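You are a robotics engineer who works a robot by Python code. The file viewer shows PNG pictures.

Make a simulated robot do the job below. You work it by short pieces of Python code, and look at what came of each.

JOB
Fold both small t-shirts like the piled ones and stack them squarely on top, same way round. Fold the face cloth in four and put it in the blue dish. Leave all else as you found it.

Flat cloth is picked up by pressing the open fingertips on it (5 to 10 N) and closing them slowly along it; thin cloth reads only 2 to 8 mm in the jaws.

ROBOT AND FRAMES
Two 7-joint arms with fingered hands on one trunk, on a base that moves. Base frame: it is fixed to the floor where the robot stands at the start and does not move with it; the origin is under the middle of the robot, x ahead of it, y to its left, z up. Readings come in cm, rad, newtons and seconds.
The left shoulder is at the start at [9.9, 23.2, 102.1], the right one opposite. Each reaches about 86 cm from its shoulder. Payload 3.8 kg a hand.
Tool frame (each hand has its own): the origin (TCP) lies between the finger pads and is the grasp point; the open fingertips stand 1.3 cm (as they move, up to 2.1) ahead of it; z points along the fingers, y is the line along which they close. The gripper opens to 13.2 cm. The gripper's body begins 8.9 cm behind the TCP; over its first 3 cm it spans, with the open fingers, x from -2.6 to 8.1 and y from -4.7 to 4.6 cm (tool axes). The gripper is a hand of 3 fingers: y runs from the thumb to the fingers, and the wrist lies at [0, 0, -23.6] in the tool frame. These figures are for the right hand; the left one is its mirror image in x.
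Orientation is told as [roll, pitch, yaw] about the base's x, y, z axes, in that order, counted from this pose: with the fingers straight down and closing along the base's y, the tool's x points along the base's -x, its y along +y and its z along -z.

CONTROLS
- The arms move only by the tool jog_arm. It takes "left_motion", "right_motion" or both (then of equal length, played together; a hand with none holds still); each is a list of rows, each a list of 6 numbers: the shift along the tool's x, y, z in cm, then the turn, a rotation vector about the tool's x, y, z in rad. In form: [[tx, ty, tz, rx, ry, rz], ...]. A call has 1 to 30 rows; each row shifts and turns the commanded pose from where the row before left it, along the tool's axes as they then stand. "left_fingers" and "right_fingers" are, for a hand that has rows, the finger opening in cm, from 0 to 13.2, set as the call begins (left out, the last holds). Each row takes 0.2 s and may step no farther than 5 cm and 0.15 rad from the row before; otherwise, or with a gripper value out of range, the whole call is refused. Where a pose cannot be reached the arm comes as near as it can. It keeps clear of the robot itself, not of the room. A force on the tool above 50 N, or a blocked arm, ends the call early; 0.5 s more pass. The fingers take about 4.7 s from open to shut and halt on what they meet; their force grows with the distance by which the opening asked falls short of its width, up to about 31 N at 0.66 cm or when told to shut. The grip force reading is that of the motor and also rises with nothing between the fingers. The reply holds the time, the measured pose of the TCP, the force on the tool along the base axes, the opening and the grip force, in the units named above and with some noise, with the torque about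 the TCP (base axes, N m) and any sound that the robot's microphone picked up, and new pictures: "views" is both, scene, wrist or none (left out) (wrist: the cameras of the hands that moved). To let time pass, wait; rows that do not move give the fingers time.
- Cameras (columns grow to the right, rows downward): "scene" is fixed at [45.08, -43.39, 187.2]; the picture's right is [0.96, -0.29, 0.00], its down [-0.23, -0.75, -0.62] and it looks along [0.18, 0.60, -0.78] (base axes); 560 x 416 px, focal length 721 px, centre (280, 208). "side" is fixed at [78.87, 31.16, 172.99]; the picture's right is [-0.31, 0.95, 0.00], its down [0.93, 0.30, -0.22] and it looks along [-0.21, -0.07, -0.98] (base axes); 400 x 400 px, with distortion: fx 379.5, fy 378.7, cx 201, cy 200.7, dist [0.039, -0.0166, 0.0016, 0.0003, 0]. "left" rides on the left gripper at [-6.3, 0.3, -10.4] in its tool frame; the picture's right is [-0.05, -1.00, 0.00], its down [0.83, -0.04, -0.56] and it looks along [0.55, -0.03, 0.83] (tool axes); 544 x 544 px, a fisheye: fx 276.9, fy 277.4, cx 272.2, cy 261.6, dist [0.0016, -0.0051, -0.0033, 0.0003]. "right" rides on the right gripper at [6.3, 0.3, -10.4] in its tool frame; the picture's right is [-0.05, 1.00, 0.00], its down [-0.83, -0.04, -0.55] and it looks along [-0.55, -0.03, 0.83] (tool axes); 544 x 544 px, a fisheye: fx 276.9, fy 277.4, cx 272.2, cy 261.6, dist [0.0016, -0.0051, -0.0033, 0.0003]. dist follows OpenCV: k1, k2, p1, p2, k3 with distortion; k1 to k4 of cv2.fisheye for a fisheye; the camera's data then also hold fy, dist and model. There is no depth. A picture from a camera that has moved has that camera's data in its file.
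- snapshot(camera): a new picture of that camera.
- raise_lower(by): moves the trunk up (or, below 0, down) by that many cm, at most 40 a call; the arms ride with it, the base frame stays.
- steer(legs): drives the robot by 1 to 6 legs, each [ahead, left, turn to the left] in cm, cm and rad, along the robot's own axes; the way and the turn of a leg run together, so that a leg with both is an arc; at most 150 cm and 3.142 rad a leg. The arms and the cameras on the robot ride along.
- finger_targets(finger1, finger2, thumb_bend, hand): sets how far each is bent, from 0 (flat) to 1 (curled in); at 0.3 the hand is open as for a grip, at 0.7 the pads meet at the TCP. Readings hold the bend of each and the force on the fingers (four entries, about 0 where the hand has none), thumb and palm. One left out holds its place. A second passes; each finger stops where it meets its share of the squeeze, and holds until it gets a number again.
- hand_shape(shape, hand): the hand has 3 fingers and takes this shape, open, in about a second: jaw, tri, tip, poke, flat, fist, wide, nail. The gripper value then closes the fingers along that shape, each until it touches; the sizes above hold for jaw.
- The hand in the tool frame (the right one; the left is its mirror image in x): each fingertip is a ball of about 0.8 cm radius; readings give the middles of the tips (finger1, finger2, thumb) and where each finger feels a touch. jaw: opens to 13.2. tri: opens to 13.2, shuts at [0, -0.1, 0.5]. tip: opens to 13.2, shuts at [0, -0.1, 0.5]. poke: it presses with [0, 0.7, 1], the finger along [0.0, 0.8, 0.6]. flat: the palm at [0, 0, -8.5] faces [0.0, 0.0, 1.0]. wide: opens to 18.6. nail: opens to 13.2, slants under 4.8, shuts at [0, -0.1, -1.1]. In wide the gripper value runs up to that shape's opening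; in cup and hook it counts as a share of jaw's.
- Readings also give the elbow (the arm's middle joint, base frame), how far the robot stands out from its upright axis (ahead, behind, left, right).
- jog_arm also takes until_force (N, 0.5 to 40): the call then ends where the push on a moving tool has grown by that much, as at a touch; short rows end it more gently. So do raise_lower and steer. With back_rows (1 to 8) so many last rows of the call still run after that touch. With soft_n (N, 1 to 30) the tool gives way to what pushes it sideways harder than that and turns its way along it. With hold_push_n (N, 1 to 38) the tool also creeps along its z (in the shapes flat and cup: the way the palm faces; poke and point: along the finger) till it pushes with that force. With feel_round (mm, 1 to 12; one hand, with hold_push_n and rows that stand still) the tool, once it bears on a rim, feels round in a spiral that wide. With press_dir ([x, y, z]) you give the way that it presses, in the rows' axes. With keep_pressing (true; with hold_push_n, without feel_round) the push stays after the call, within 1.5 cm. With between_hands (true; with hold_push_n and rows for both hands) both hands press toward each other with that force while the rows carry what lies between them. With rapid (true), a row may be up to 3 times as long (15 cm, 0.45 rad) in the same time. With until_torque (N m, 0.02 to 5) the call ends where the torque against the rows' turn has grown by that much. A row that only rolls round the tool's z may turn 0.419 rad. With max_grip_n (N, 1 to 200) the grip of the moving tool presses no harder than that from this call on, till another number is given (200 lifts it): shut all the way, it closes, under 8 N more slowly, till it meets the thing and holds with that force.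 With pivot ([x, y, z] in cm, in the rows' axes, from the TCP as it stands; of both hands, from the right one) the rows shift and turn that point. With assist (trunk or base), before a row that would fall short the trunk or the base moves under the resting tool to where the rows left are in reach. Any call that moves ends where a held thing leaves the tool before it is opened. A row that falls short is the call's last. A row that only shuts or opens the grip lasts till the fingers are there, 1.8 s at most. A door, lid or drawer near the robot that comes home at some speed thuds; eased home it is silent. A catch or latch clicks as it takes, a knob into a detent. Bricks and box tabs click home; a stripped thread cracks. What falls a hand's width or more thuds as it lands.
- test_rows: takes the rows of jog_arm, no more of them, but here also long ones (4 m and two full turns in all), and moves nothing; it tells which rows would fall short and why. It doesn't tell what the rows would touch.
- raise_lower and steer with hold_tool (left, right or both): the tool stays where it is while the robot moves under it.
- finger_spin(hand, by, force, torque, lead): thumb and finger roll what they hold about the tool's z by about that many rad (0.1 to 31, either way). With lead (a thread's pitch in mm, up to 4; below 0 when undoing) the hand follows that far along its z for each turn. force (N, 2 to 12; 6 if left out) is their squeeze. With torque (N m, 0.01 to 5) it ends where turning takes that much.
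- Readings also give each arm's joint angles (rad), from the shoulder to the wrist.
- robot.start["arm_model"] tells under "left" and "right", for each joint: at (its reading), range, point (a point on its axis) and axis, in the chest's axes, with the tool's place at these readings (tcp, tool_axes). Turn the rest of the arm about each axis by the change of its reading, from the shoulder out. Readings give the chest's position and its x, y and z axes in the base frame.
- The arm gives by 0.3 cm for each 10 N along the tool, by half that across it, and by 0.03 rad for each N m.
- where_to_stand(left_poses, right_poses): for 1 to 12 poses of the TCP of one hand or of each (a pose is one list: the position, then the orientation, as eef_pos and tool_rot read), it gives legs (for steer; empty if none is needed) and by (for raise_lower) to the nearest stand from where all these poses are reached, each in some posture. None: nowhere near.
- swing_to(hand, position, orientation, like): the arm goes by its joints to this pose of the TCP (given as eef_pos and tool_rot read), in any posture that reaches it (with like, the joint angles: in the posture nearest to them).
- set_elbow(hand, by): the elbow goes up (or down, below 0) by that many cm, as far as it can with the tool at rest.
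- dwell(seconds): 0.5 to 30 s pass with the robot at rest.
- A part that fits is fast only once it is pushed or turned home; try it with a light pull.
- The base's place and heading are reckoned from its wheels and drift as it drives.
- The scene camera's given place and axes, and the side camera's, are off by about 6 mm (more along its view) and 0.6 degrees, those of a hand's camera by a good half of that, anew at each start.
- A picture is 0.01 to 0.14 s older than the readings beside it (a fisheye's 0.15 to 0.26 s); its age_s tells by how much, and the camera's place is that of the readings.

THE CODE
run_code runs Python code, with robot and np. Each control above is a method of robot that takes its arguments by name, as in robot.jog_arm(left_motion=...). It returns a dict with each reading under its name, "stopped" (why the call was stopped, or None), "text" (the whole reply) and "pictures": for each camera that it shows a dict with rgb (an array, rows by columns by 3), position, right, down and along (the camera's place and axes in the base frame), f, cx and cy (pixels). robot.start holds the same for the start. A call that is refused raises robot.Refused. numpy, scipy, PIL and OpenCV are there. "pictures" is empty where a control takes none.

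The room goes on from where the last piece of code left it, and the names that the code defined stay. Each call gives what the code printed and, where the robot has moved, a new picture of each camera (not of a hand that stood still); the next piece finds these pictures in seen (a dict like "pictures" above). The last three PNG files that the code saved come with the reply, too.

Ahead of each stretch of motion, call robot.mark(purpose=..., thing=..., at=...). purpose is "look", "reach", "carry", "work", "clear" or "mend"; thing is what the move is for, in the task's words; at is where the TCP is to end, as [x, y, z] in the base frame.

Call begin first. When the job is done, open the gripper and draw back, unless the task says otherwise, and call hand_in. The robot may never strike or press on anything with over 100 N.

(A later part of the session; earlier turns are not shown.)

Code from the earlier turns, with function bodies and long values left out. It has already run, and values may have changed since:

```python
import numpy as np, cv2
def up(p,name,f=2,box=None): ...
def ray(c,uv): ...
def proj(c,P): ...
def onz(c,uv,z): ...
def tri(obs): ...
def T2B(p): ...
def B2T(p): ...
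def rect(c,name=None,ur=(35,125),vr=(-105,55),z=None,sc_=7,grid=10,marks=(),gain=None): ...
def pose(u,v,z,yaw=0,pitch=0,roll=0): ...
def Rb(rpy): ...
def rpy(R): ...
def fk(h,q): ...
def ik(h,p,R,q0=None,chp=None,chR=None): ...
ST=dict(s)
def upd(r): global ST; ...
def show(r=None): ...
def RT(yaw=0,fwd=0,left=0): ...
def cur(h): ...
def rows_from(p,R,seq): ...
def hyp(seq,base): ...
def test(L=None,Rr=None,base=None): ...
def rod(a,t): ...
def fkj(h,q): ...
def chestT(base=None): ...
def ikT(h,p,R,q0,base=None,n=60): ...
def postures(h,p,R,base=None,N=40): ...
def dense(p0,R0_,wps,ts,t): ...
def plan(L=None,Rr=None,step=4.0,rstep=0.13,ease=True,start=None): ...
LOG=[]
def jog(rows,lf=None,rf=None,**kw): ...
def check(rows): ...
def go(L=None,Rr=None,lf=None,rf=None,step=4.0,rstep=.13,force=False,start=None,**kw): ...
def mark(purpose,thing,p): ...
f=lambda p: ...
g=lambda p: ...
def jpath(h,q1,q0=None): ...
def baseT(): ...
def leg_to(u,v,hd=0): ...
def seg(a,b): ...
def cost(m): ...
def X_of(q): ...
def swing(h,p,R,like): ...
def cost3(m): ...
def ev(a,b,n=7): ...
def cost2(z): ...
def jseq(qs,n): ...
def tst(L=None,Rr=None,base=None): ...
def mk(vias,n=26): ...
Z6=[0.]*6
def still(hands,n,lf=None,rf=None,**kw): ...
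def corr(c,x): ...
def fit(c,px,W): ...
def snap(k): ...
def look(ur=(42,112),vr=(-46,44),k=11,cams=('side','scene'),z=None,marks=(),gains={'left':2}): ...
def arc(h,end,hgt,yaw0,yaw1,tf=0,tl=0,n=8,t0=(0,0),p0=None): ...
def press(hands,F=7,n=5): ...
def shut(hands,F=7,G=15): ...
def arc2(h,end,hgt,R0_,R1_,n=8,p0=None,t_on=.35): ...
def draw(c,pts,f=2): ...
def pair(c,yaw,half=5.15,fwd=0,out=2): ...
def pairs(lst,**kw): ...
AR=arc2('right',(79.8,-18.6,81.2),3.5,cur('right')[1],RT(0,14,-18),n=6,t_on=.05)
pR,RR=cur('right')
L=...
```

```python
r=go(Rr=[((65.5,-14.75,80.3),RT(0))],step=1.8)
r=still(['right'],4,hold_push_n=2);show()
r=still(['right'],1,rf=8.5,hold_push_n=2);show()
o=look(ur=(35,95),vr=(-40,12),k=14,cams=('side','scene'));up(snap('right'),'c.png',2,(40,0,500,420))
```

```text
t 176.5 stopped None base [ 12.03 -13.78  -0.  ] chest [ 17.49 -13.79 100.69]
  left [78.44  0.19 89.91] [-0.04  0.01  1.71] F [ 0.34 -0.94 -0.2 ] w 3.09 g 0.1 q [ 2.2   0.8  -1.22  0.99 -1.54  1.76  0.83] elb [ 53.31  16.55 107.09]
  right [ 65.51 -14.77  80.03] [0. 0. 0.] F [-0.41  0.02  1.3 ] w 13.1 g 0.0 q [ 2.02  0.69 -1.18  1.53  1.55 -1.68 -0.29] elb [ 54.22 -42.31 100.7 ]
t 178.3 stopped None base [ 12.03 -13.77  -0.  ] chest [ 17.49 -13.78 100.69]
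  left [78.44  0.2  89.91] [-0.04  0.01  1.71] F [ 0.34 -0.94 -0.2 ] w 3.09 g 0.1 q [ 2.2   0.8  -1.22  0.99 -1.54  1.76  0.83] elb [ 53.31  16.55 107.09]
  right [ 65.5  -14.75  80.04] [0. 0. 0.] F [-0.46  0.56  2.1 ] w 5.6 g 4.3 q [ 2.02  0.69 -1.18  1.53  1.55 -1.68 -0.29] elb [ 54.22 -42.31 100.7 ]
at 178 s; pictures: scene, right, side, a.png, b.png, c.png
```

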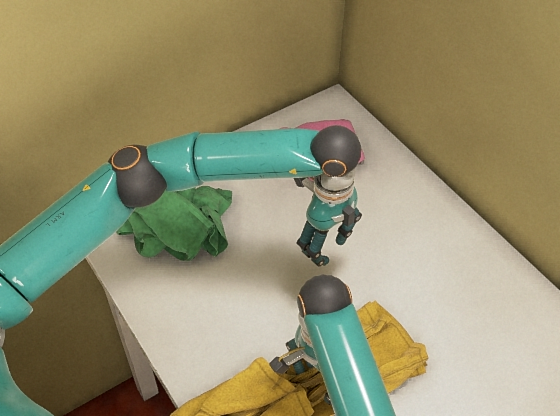

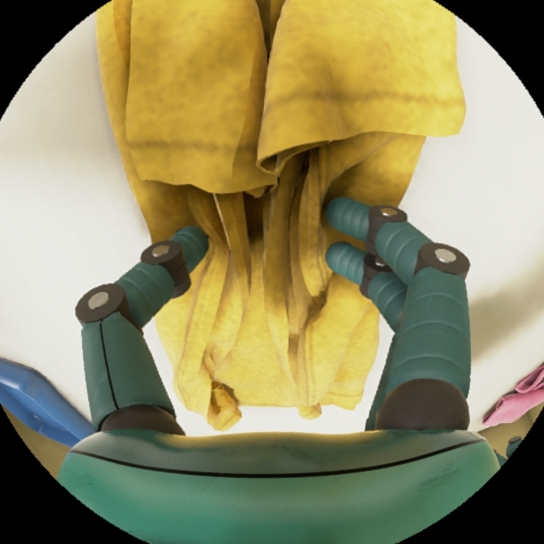

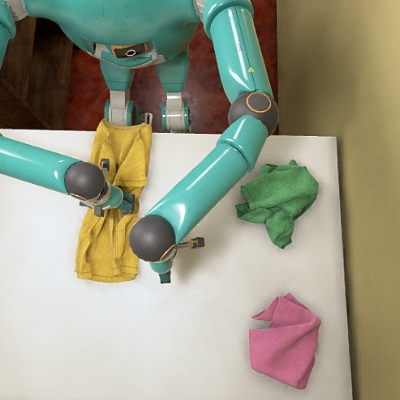

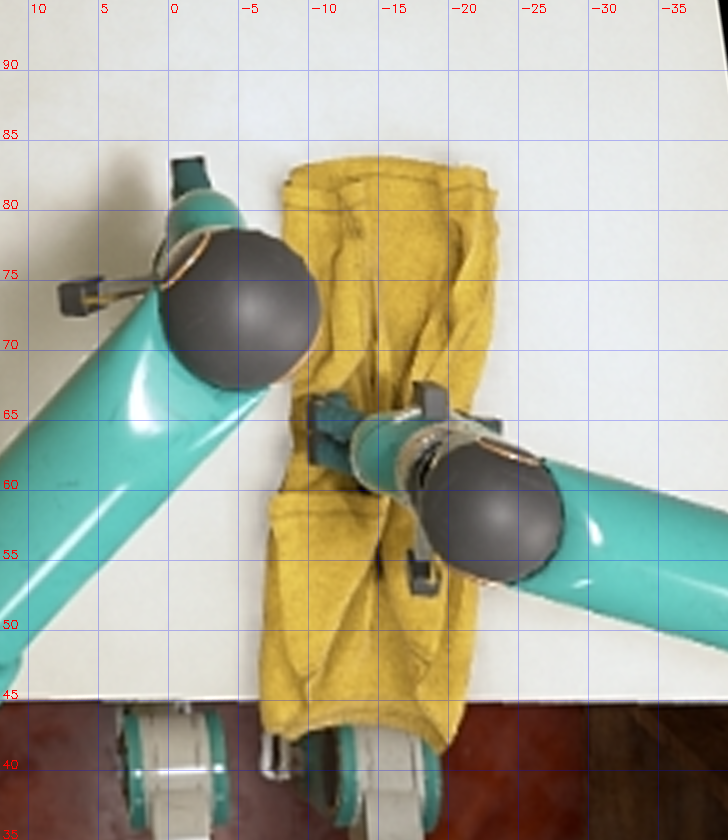

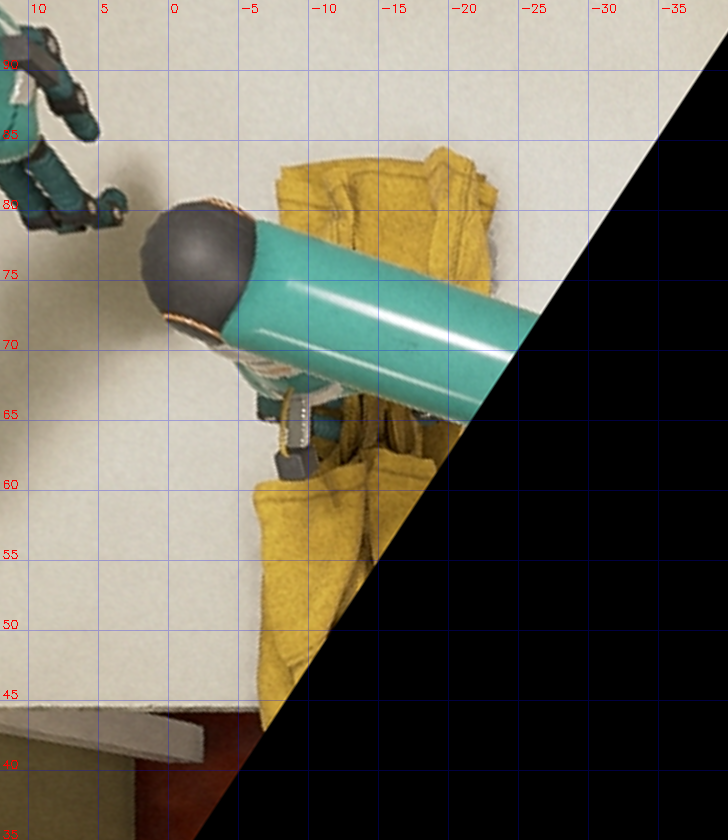

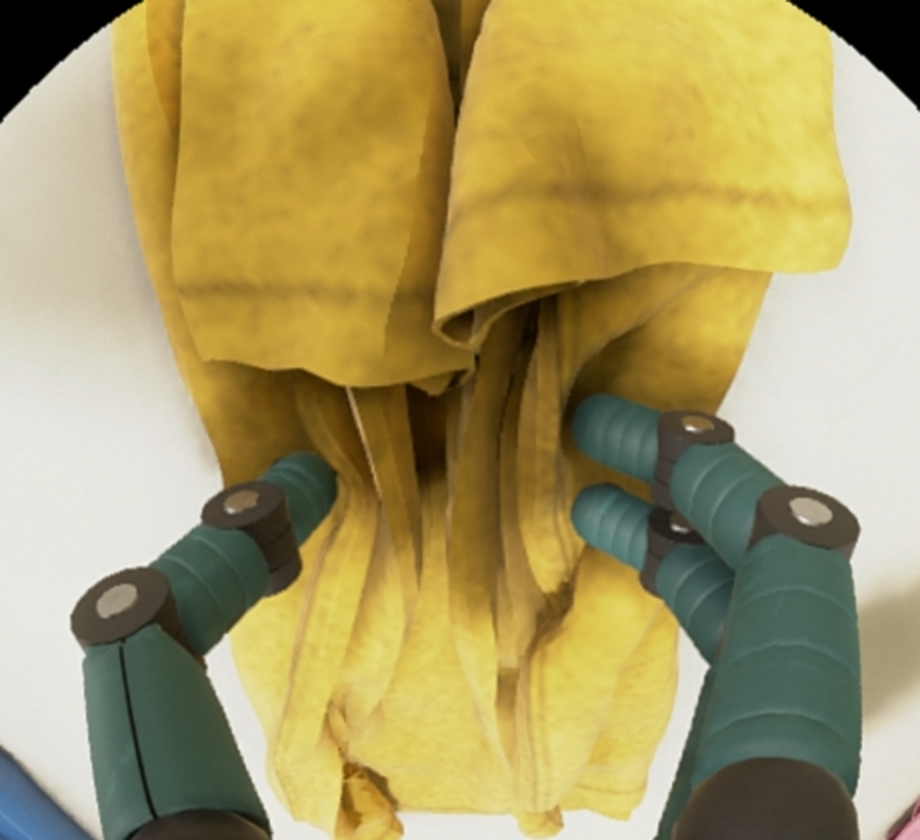

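```python
print(LOG[-1][-900:])
mark('mend','yellow t-shirt',(65.5,-14.75,80))
r=still(['right'],1,rf=10.2,hold_push_n=2);show()
o=look(ur=(35,95),vr=(-40,12),k=14,cams=('side','right'));
```

```text
les: [2.204, 0.799, -1.223, 0.99, -1.538, 1.756, 0.829]
left_elbow: [46.29, 31.2, 107.09]
right_eef_pos: [66.97, 4.73, 80.04]
right_tool_rot: [0.002, 0.002, 0.293]
right_wrist_force: [-0.6, 0.4, 2.1]
right_torque: [0.1, -0.04, 0.0]
right_gripper_width: 5.6
right_grasp_force: 4.3
right_shape: jaw
right_bend: [0.55, 0.55, 0.52]
right_finger forces: [0.1, 0.0, 0.0, 0.0, 0.1, 0.0]
right_fingertips: [[1.24, 3.36, 0.56], [-1.23, 3.41, 0.52], [-0.03, -3.77, 0.37]]
right_joint angles: [2.023, 0.691, -1.182, 1.531, 1.548, -1.676, -0.291]
right_elbow: [64.1, -24.91, 100.7]
right joints allow a turn about the tool's z of: [3.316, -2.618]
trunk travel left (down, up): [-30.5, 17.7]
robot x, y, heading: [15.55, -9.82, 0.293]
stands out: [73.0, 29.0, 37.0, 35.0]
chest position: [20.72, -8.16, 100.69]
chest axes: [[0.8109, 0.243, -0.5324], [-0.2871, 0.9579, 0.0], [0.51, 0.1529, 0.8465]]
stops so far: 1
t 180.0 stopped None base [ 12.02 -13.77  -0.  ] chest [ 17.48 -13.78 100.7 ]
  left [78.44  0.2  89.92] [-0.04  0.01  1.71] F [ 0.44 -0.97 -0.1 ] w 3.09 g 0.0 q [ 2.2   0.8  -1.22  0.99 -1.54  1.76  0.83] elb [ 53.31  16.55 107.09]
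  right [ 65.5  -14.7   80.09] [0. 0. 0.] F [-0.17  0.47  3.4 ] w 10.7 g 15.0 q [ 2.02  0.69 -1.18  1.53  1.55 -1.68 -0.29] elb [ 54.24 -42.21 100.71]
at 181 s; pictures: scene, right, side, a.png, b.png
```

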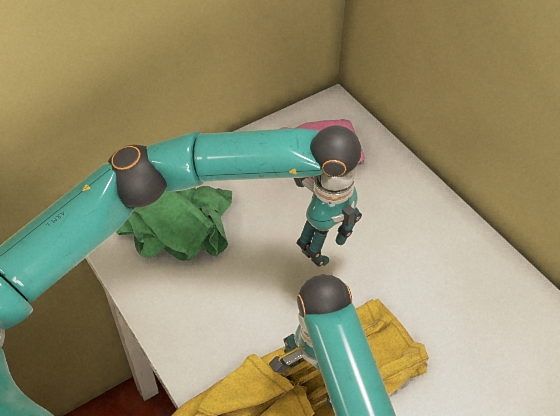

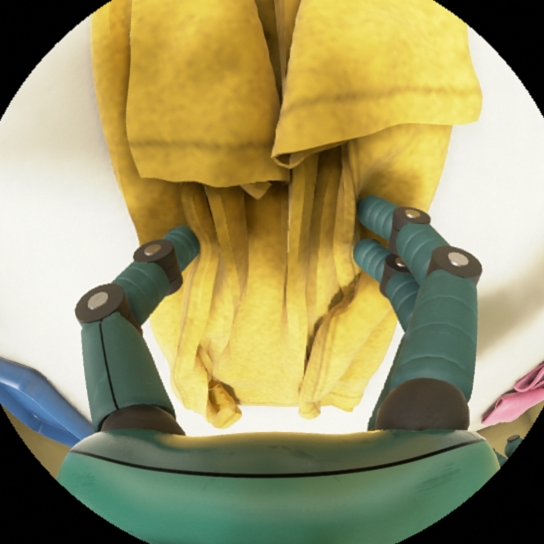

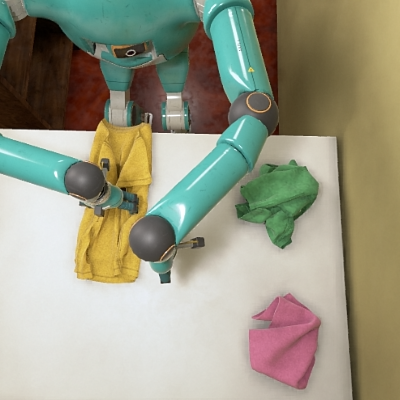

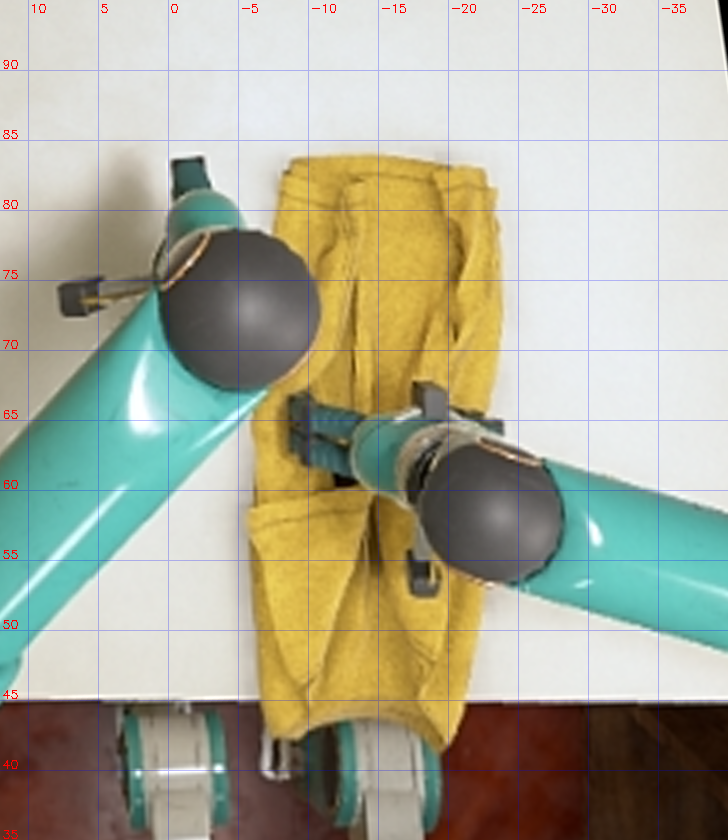

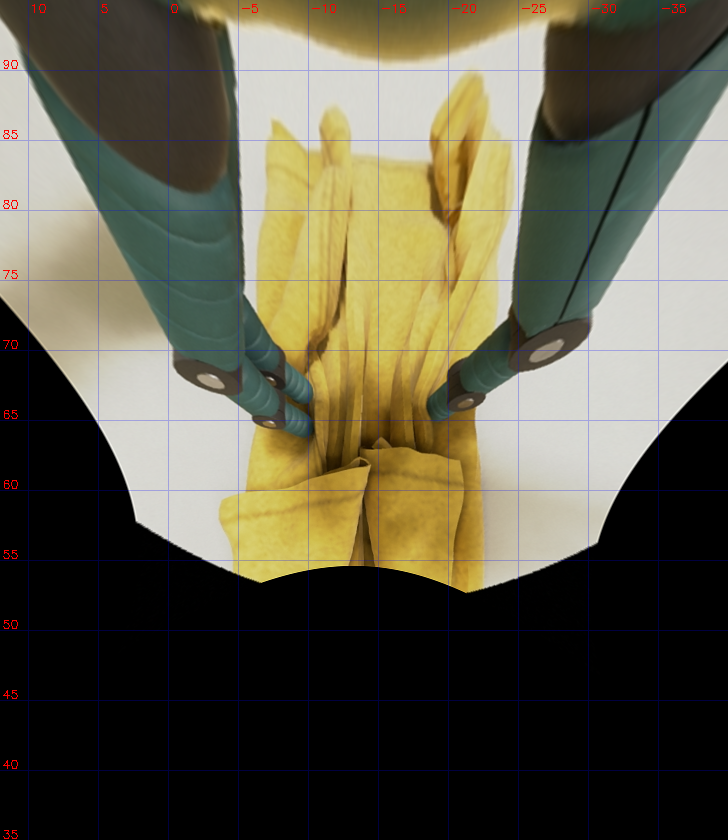

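```python
mark('reach','yellow t-shirt',(78,-20.8,86))
r=go(Rr=[((65.5,-14.7,84),RT(0))],step=2.5)
r=go(L=[((78,-5,88),RT(94,2)),((77.5,-10.2,86),RT(90,0,-2))],Rr=[((71,-19,87),RT(45)),((77.5,-20.8,86),RT(90,0,2))],lf=3.4,rf=3.4,step=2.0,rstep=.1);show()
for bu in(13,14,15,16):
    L=[((81.2,-10.2,85),RT(90,0,-2)),((81.2,-10.2,79.7),RT(90,0,-2))]+arc2('left',(44,-9,82),12,RT(90,0,-2),RT(90,5,-2),p0=(81.2,-10.2,79.7))
    Rr=[((80.5,-20.8,85),RT(90,0,2)),((80.5,-20.8,79.7),RT(90,0,2))]+arc2('right',(43.5,-19.6,82),12,RT(90,0,2),RT(90,5,2),p0=(80.5,-20.8,79.7))
    print(bu,tst(L,Rr,(bu,-15,0)))
o=look(ur=(35,95),vr=(-35,5),k=14,cams=('side','left','right'),z=79);
```

```text
STOPPED: stopped in row 2 (right hand): the held thing left the tool; the commanded pose is now the measured one
t 186.1 stopped None base [ 12.06 -13.76  -0.  ] chest [ 17.52 -13.77 100.62]
  left [ 77.38 -10.24  86.04] [0.   0.04 1.57] F [ 0.52 -0.36 -0.7 ] w 3.42 g 0.2 q [ 2.2   0.56 -1.23  0.86 -1.53  1.7   0.79] elb [ 54.45   9.22 105.1 ]
  right [ 77.53 -20.83  85.94] [ 0.   -0.04  1.57] F [-0.51  0.05 -0.4 ] w 3.38 g 0.0 q [ 2.14  0.64 -1.14  0.93  1.54 -1.74 -2.37] elb [ 54.36 -39.73 103.99]
13 ['every row is in reach']
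14 ['every row is in reach']
15 ['left hand would fall short: row 10 (row 10: joint 4, 6 at its end (1 is at the shoulder); short by 1.3 cm and 0.017 rad; the last pose is in reach with the trunk moved by -5.0 cm; with assis']
16 ['left hand would fall short: row 10 (row 10: joint 4 at its end (1 is at the shoulder); short by 3.1 cm and 0.017 rad; the last pose is in reach with the trunk moved by -10.0 cm; with assist ', 'right hand would fall short: row 10 (row 10: joint 4, 6 at its end (1 is at the shoulder); short by 1.3 cm and 0.0 rad; the last pose is in reach with the trunk moved by -5.0 cm; with assist']
at 186 s; pictures: scene, right, left, side, a.png, b.png, c.png
```

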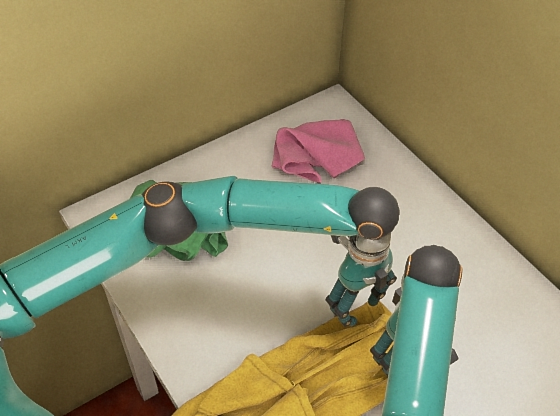

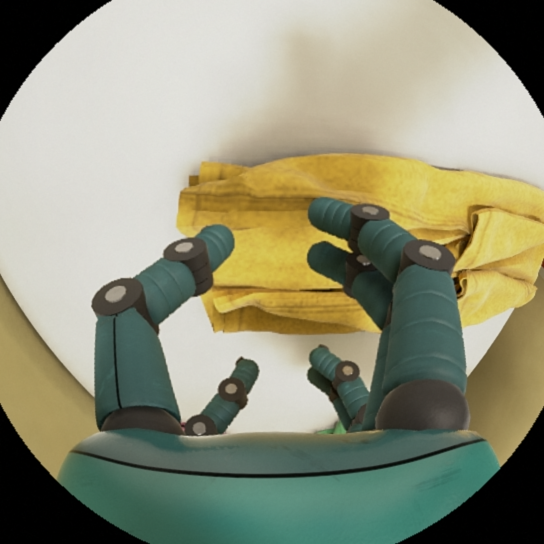

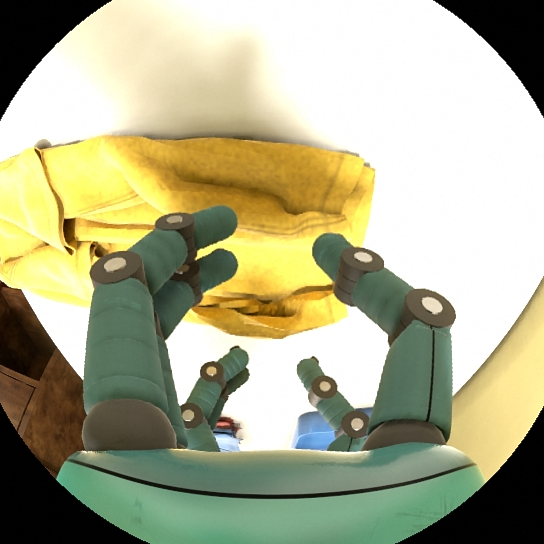

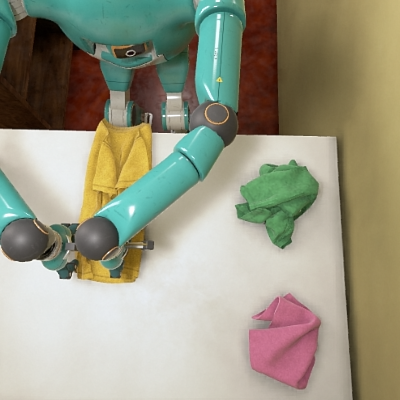

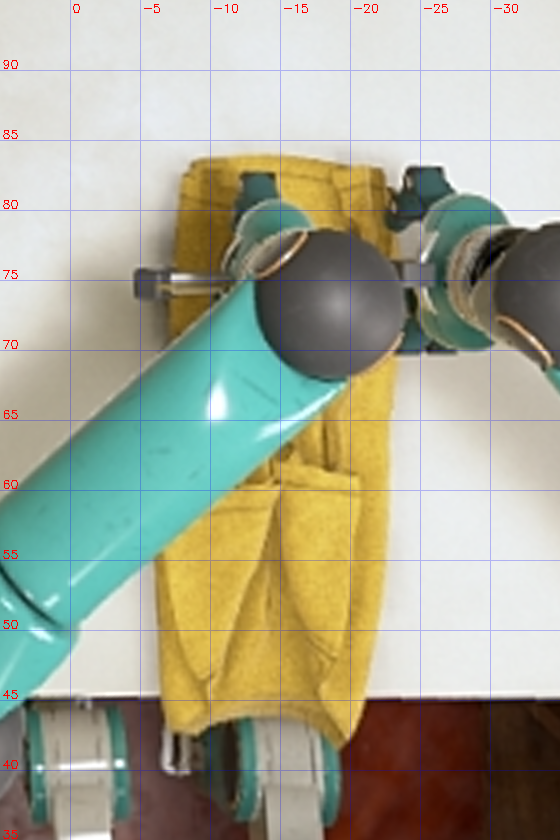

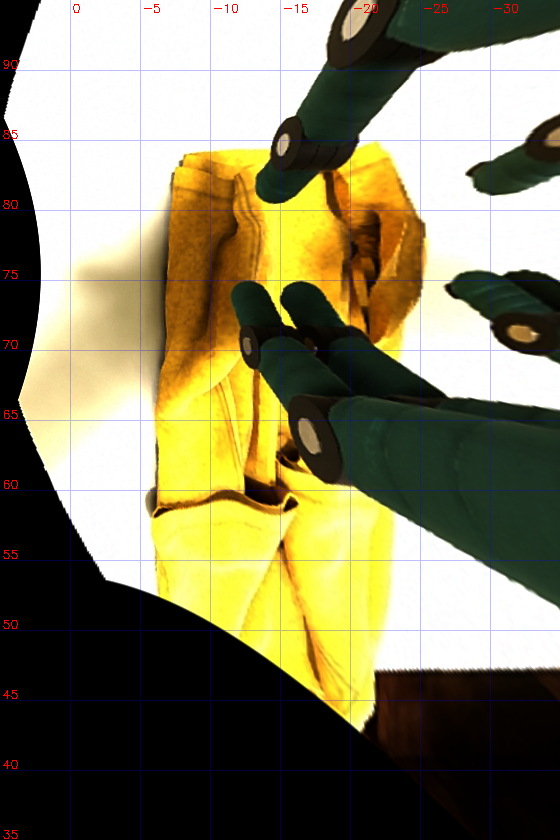

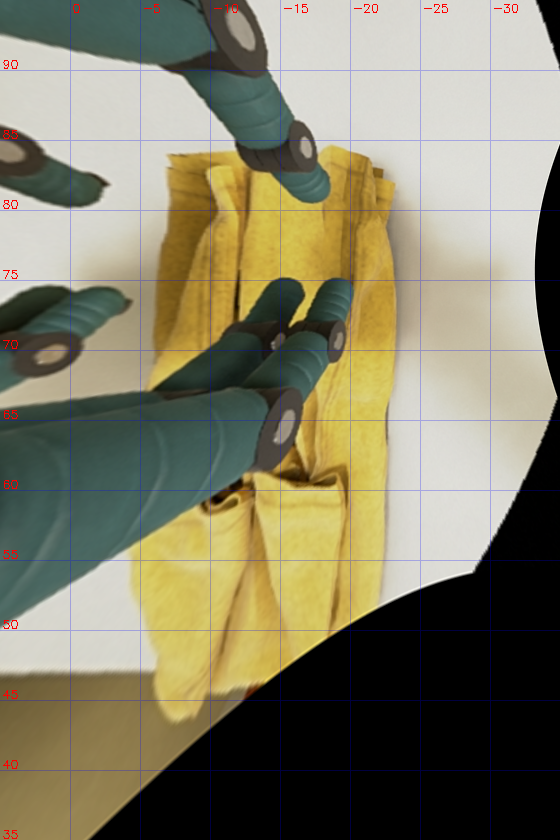

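```python
Lg=[((80.9,-10.4,83),RT(90,1,-2)),((80.9,-10.4,80.3),RT(90,1,-2))];Rg=[((80.3,-20.5,83),RT(90,1,2)),((80.3,-20.5,80.3),RT(90,1,2))]
t=tst(Lg,Rg);print(t)
mark('reach','yellow t-shirt',(80.3,-20.5,79.8))
if t!=['every row is in reach']: r=upd(robot.steer(legs=[leg_to(13.7,-14.5,0)]))
r=go(L=Lg,Rr=Rg,step=2.2);press(['left','right'],8);show()
def shut_shift(hands,dy,n=6,F=8,G=15):
    rows={h:[[0,(dy[h] if isinstance(dy,dict) else dy)/n,0,0,0,0]]*n+[Z6] for h in hands}
    r=jog(rows,0 if 'left' in hands else None,0 if 'right' in hands else None,hold_push_n=F,max_grip_n=G)
    if not all(r[h+'_grasp_force']>G*.7 for h in hands): r=still(hands,2,hold_push_n=F)
    for h in hands:print(h,'tips',r[h+'_fingertips'],r[h+'_gripper_width'],r[h+'_grasp_force'])
    return r
shut_shift(['left','right'],1.6);show()
o=look(ur=(35,95),vr=(-35,5),k=14,cams=('side',));up(snap('right'),'b.png',2.5,(110,110,440,410));up(snap('left'),'c.png',2.5,(110,110,440,410))
```

```text
['every row is in reach']
t 189.0 stopped None base [ 11.92 -13.76  -0.  ] chest [ 17.38 -13.77 100.62]
  left [ 80.84 -10.34  79.97] [-0.01  0.04  1.57] F [0.02 0.41 8.2 ] w 3.44 g 0.2 q [ 2.15  0.4  -1.27  0.53 -1.58  1.59  0.59] elb [ 54.22   4.59 102.2 ]
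  right [ 80.19 -20.47  80.18] [-0.02 -0.03  1.57] F [-0.19 -0.99  7.8 ] w 3.46 g 0.1 q [ 2.08  0.54 -1.16  0.74  1.47 -1.64 -2.48] elb [ 54.57 -36.96 101.2 ]
left tips [[-1.21, 0.6, 0.52], [1.22, 0.65, 0.47], [-0.04, -0.95, 0.49]] 0.0 15.1
right tips [[1.23, 0.35, 0.46], [-1.28, 0.09, 0.55], [0.02, -1.57, 0.42]] 0.37 14.4
t 191.8 stopped None base [ 11.92 -13.76  -0.  ] chest [ 17.38 -13.77 100.62]
  left [ 79.21 -10.4   79.94] [-0.02  0.04  1.57] F [-1.07 -0.1   8.1 ] w 0.0 g 15.1 q [ 2.12  0.5  -1.26  0.76 -1.58  1.58  0.72] elb [ 54.59   7.91 102.  ]
  right [ 78.68 -20.44  80.12] [-0.02 -0.03  1.57] F [ 0.99 -0.19  7.  ] w 0.37 g 14.4 q [ 2.05  0.6  -1.14  0.91  1.47 -1.64 -2.39] elb [ 54.51 -39.25 100.68]
at 192 s; pictures: scene, right, left, side, a.png, b.png, c.png
```

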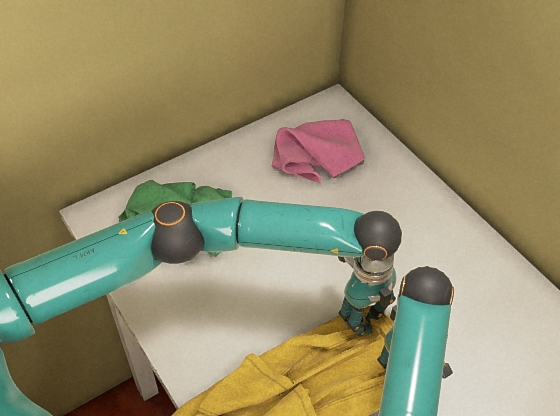

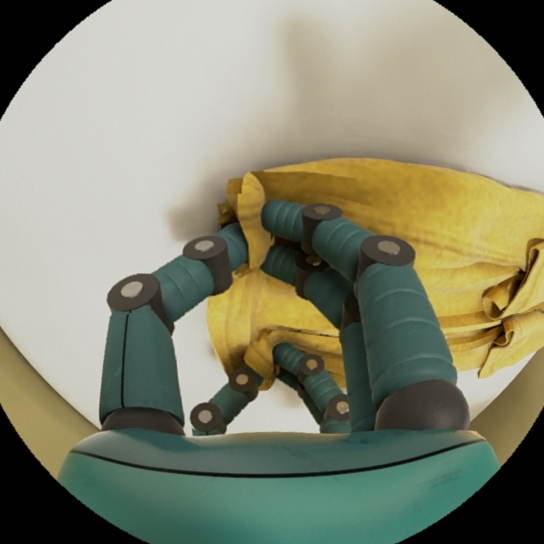

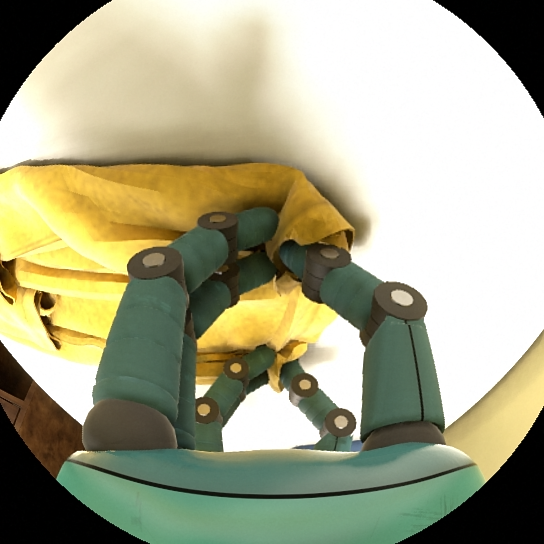

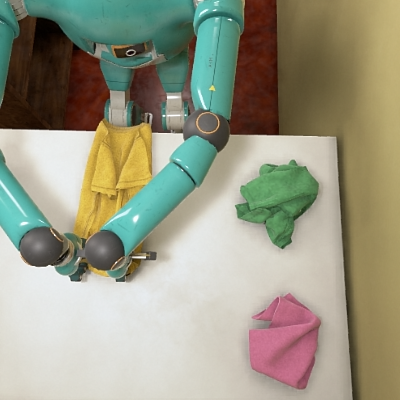

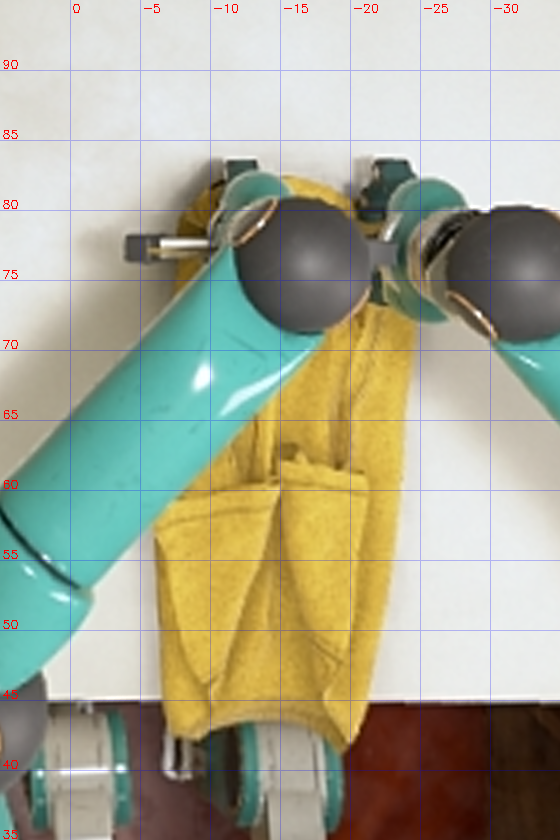

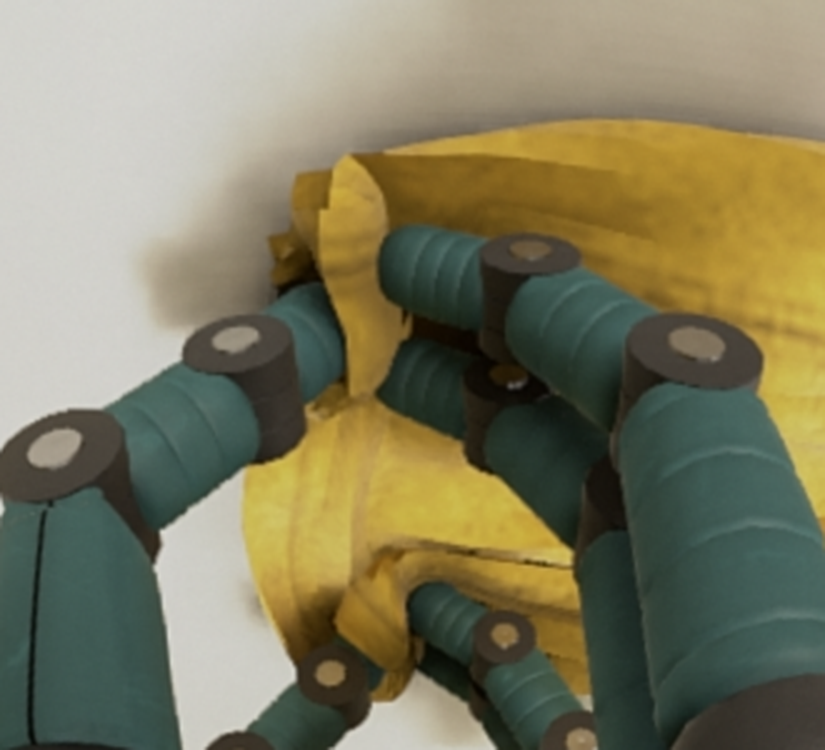

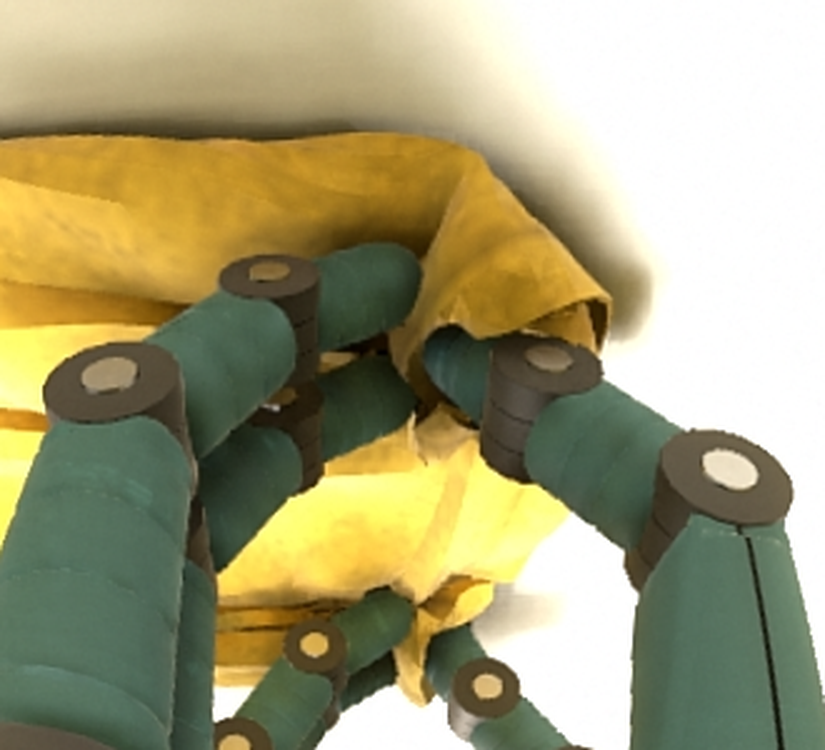

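```python
mark('work','yellow t-shirt',(43,-19,81))
def two(c,pitch,du=.25,half=5.05,out=2):
    c=np.array(c,float);return (c+[du,half,0],RT(90,pitch,-out)),(c-[du,half,0],RT(90,pitch,out))
def twos(lst,**kw):
    P=[two(c,p,**kw) for c,p in lst];return [p[0] for p in P],[p[1] for p in P]
L,Rr=twos([((78,-15.3,84.5),3),((74.5,-15.1,89.5),12),((69,-14.8,93),24),((62,-14.6,94.5),35)])
r=go(L=L,Rr=Rr,step=2.3);show()
up(snap('right'),'b.png',2.5,(60,90,480,410));up(snap('left'),'c.png',2.5,(60,90,480,410));up(snap('side'),'a.png',5,(40,110,220,300))
```

```text
t 194.5 stopped None base [ 12.07 -13.75  -0.  ] chest [ 17.53 -13.76 100.69]
  left [62.39 -9.61 94.09] [-0.61  0.03  1.56] F [ 0.16 -0.15 -1.2 ] w 0.0 g 14.7 q [ 2.29  0.96 -1.19  2.16 -1.82  1.7   1.68] elb [ 51.26  20.81 110.4 ]
  right [ 61.82 -19.77  94.  ] [-0.6  -0.04  1.58] F [-0.7   0.11 -0.9 ] w 0.3 g 15.1 q [ 2.21  1.   -1.1   2.21  1.31 -1.74 -1.48] elb [ 50.92 -50.08 108.81]
at 195 s; pictures: scene, right, left, side, b.png, c.png, a.png
```

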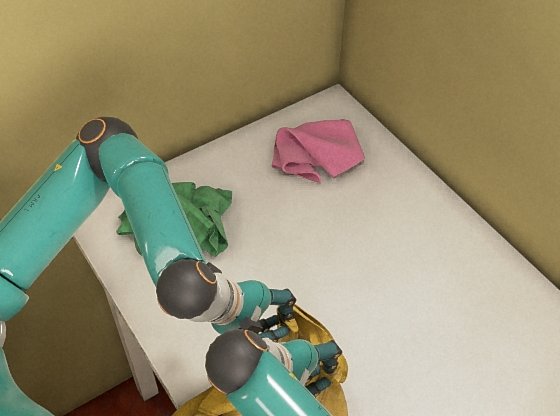

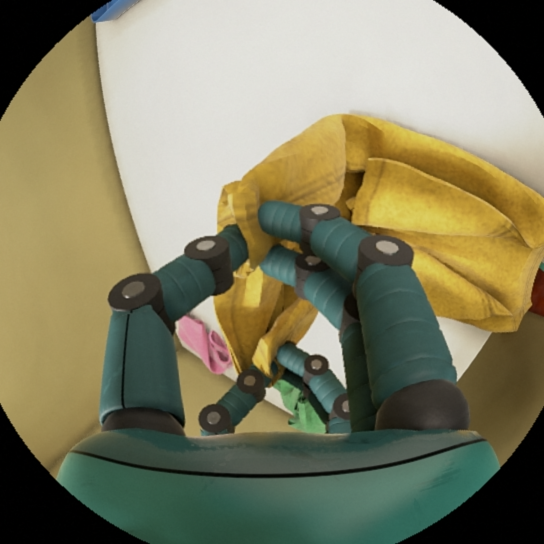

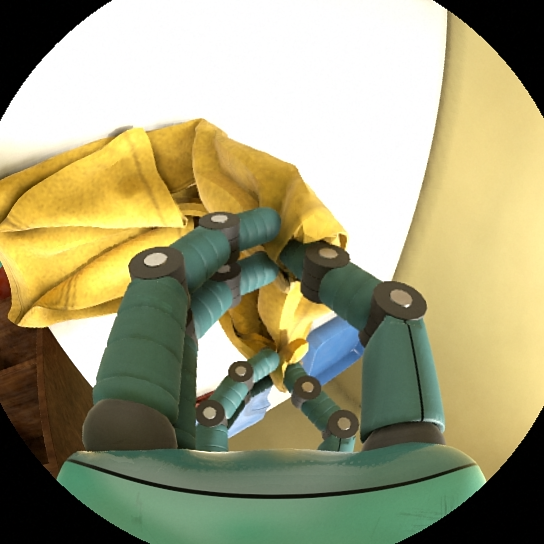

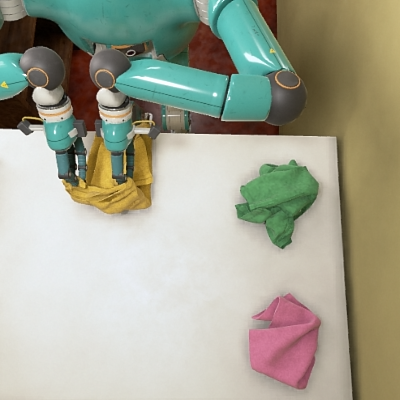

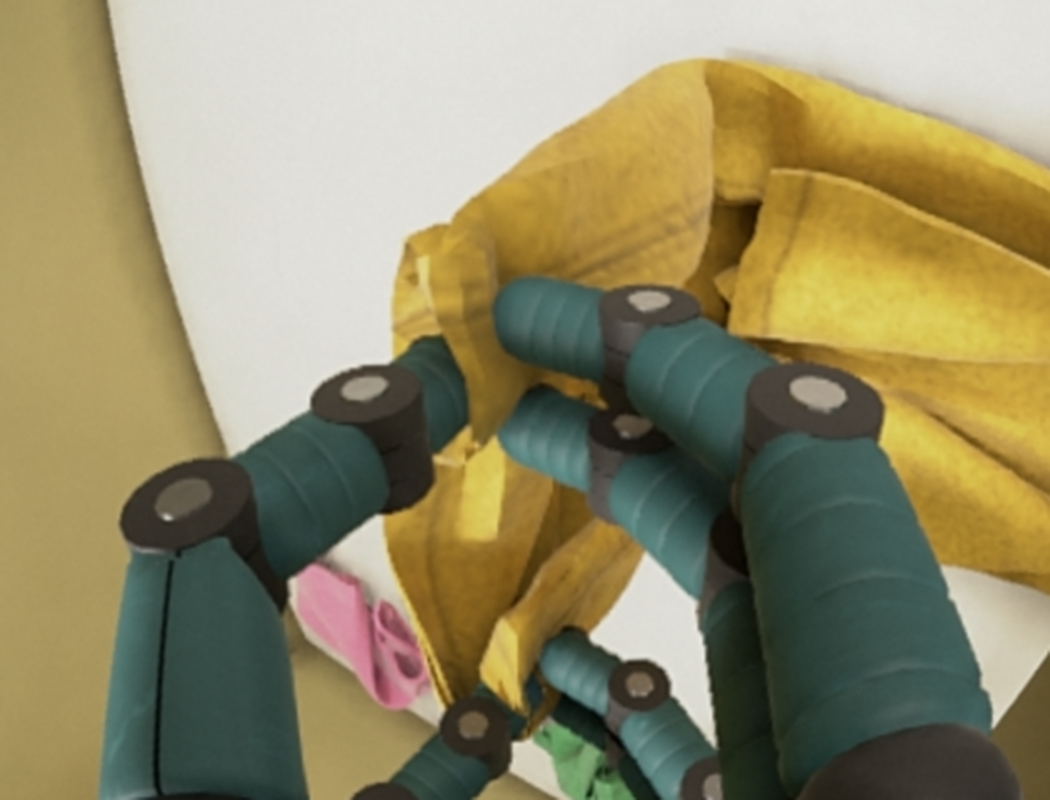

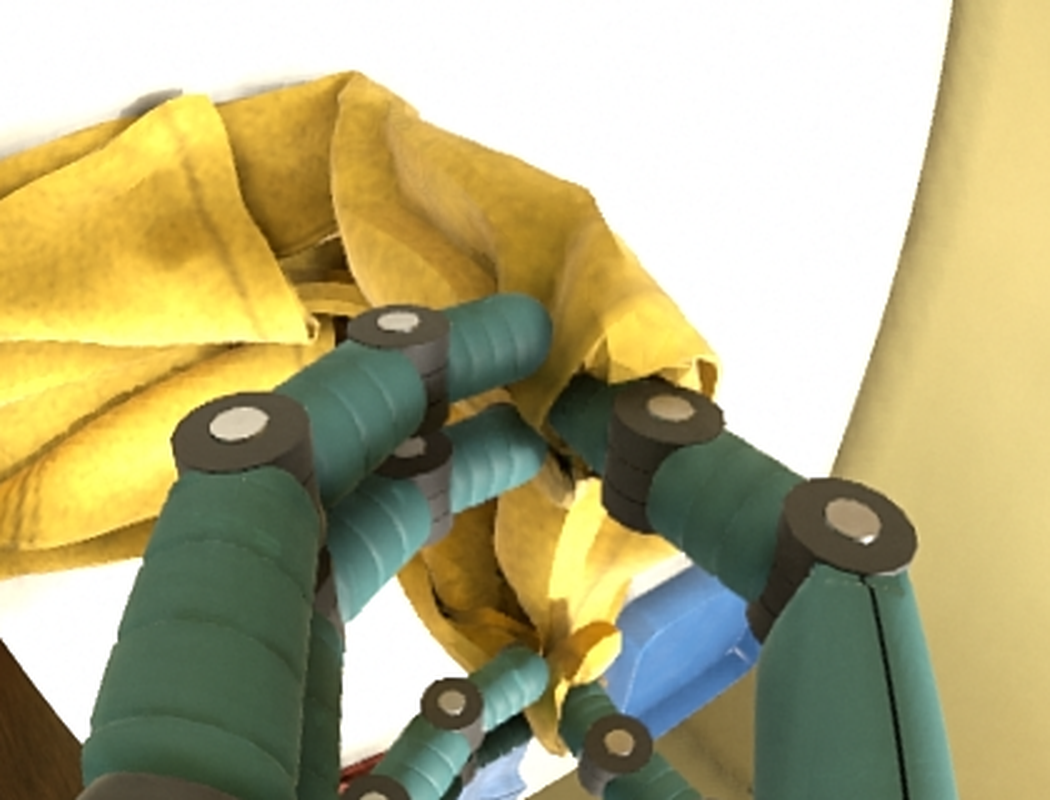

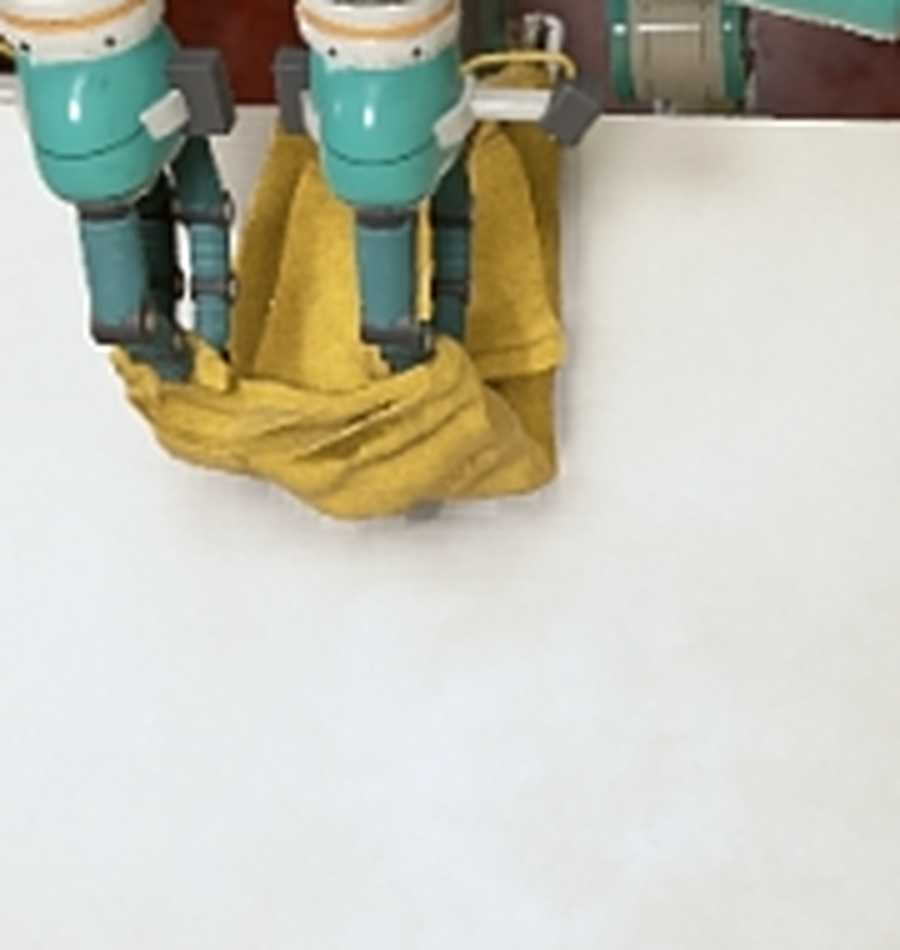

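```python
L,Rr=twos([((54.5,-14.3,92.5),48),((47.5,-14,87.5),60),((43.2,-13.9,82),70)])
L2,R2=twos([((37,-13.9,82),72),((37,-13.9,78.5),75),((43,-13.9,78.5),75)])
L0,R0_=twos([((62,-14.6,94.2),35)])
for b in((-12,-11,0),(-9,-11,0),(-15,-11,0)):print(b,tst(L0+L+L2,R0_+Rr+R2,b))
r=upd(robot.steer(legs=[leg_to(-12,-11,0)],hold_tool='both'));show()
```

```text
(-12, -11, 0) ['every row is in reach']
(-9, -11, 0) ['right hand would fall short: row 5 (row 5: joint 1, 3, 4 at its end (1 is at the shoulder); short by 1.2 cm and 0.0 rad; another posture of the arm reaches the last pose; with assist the rob']
(-15, -11, 0) ['every row is in reach']
t 200.2 stopped None base [-11.6  -11.17  -0.  ] chest [ -6.14 -11.18 100.67]
  left [62.77 -9.85 94.13] [-0.61  0.03  1.56] F [ 0.48 -0.14 -1.4 ] w 0.0 g 15.1 q [ 2.27  0.63 -1.26  1.08 -1.94  1.38  0.97] elb [ 30.4   13.2  107.79]
  right [ 62.26 -19.96  94.01] [-0.61 -0.04  1.58] F [-0.14  0.57 -0.9 ] w 0.3 g 14.9 q [ 2.18  0.83 -1.18  1.27  1.19 -1.39 -2.2 ] elb [ 29.47 -42.69 106.58]
at 200 s; pictures: scene, right, left, side
```

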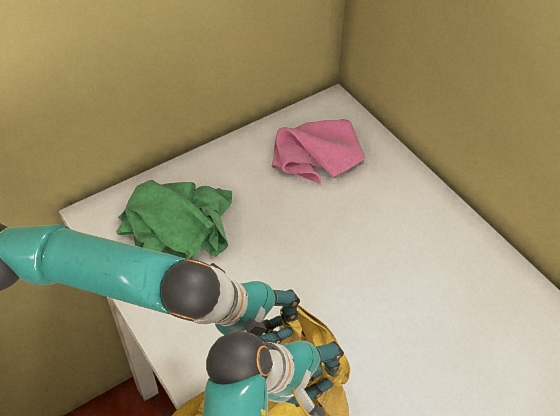

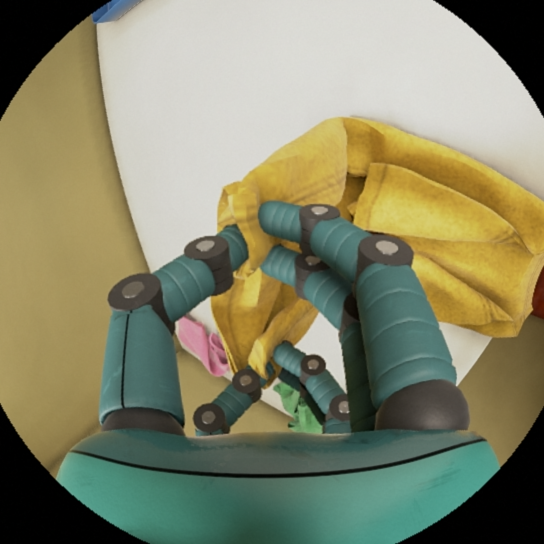

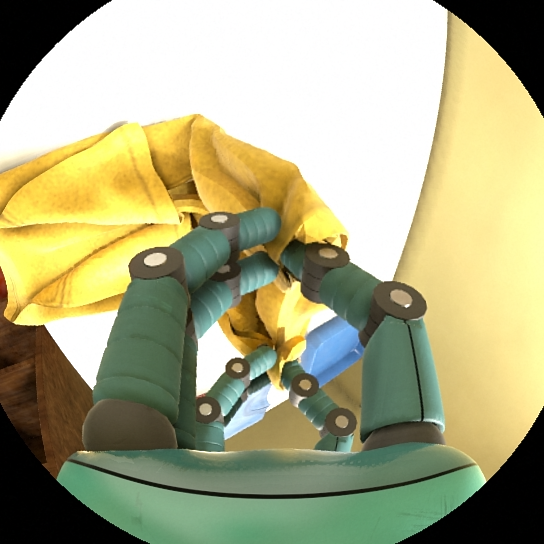

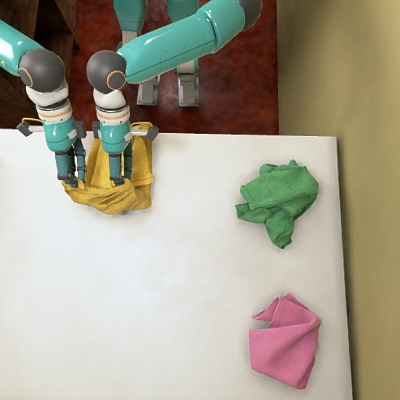

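```python
ST0=dict(ST)
o=look(ur=(35,75),vr=(-35,5),k=14,cams=('left','right'))
r=go(L=L,Rr=Rr,step=2.0);show()
rect(snap('side'),'c.png',ur=(30,75),vr=(-35,5),sc_=16,grid=5,z=80);
```

```text
t 203.0 stopped None base [-11.6  -11.18  -0.  ] chest [ -6.14 -11.19 100.67]
  left [43.43 -8.81 81.97] [-1.22  0.03  1.55] F [ 0.39  0.61 -1.6 ] w 0.0 g 15.1 q [ 2.16  0.71 -1.82  2.24 -2.86  1.78  2.18] elb [ 30.58  17.02 103.31]
  right [ 42.94 -18.99  82.01] [-1.22 -0.03  1.59] F [-0.25  0.91 -1.2 ] w 0.29 g 15.1 q [ 1.83  0.92 -1.54  2.37  0.06 -1.79 -1.27] elb [ 27.64 -48.07  96.  ]
at 203 s; pictures: scene, right, left, side, a.png, b.png, c.png
```

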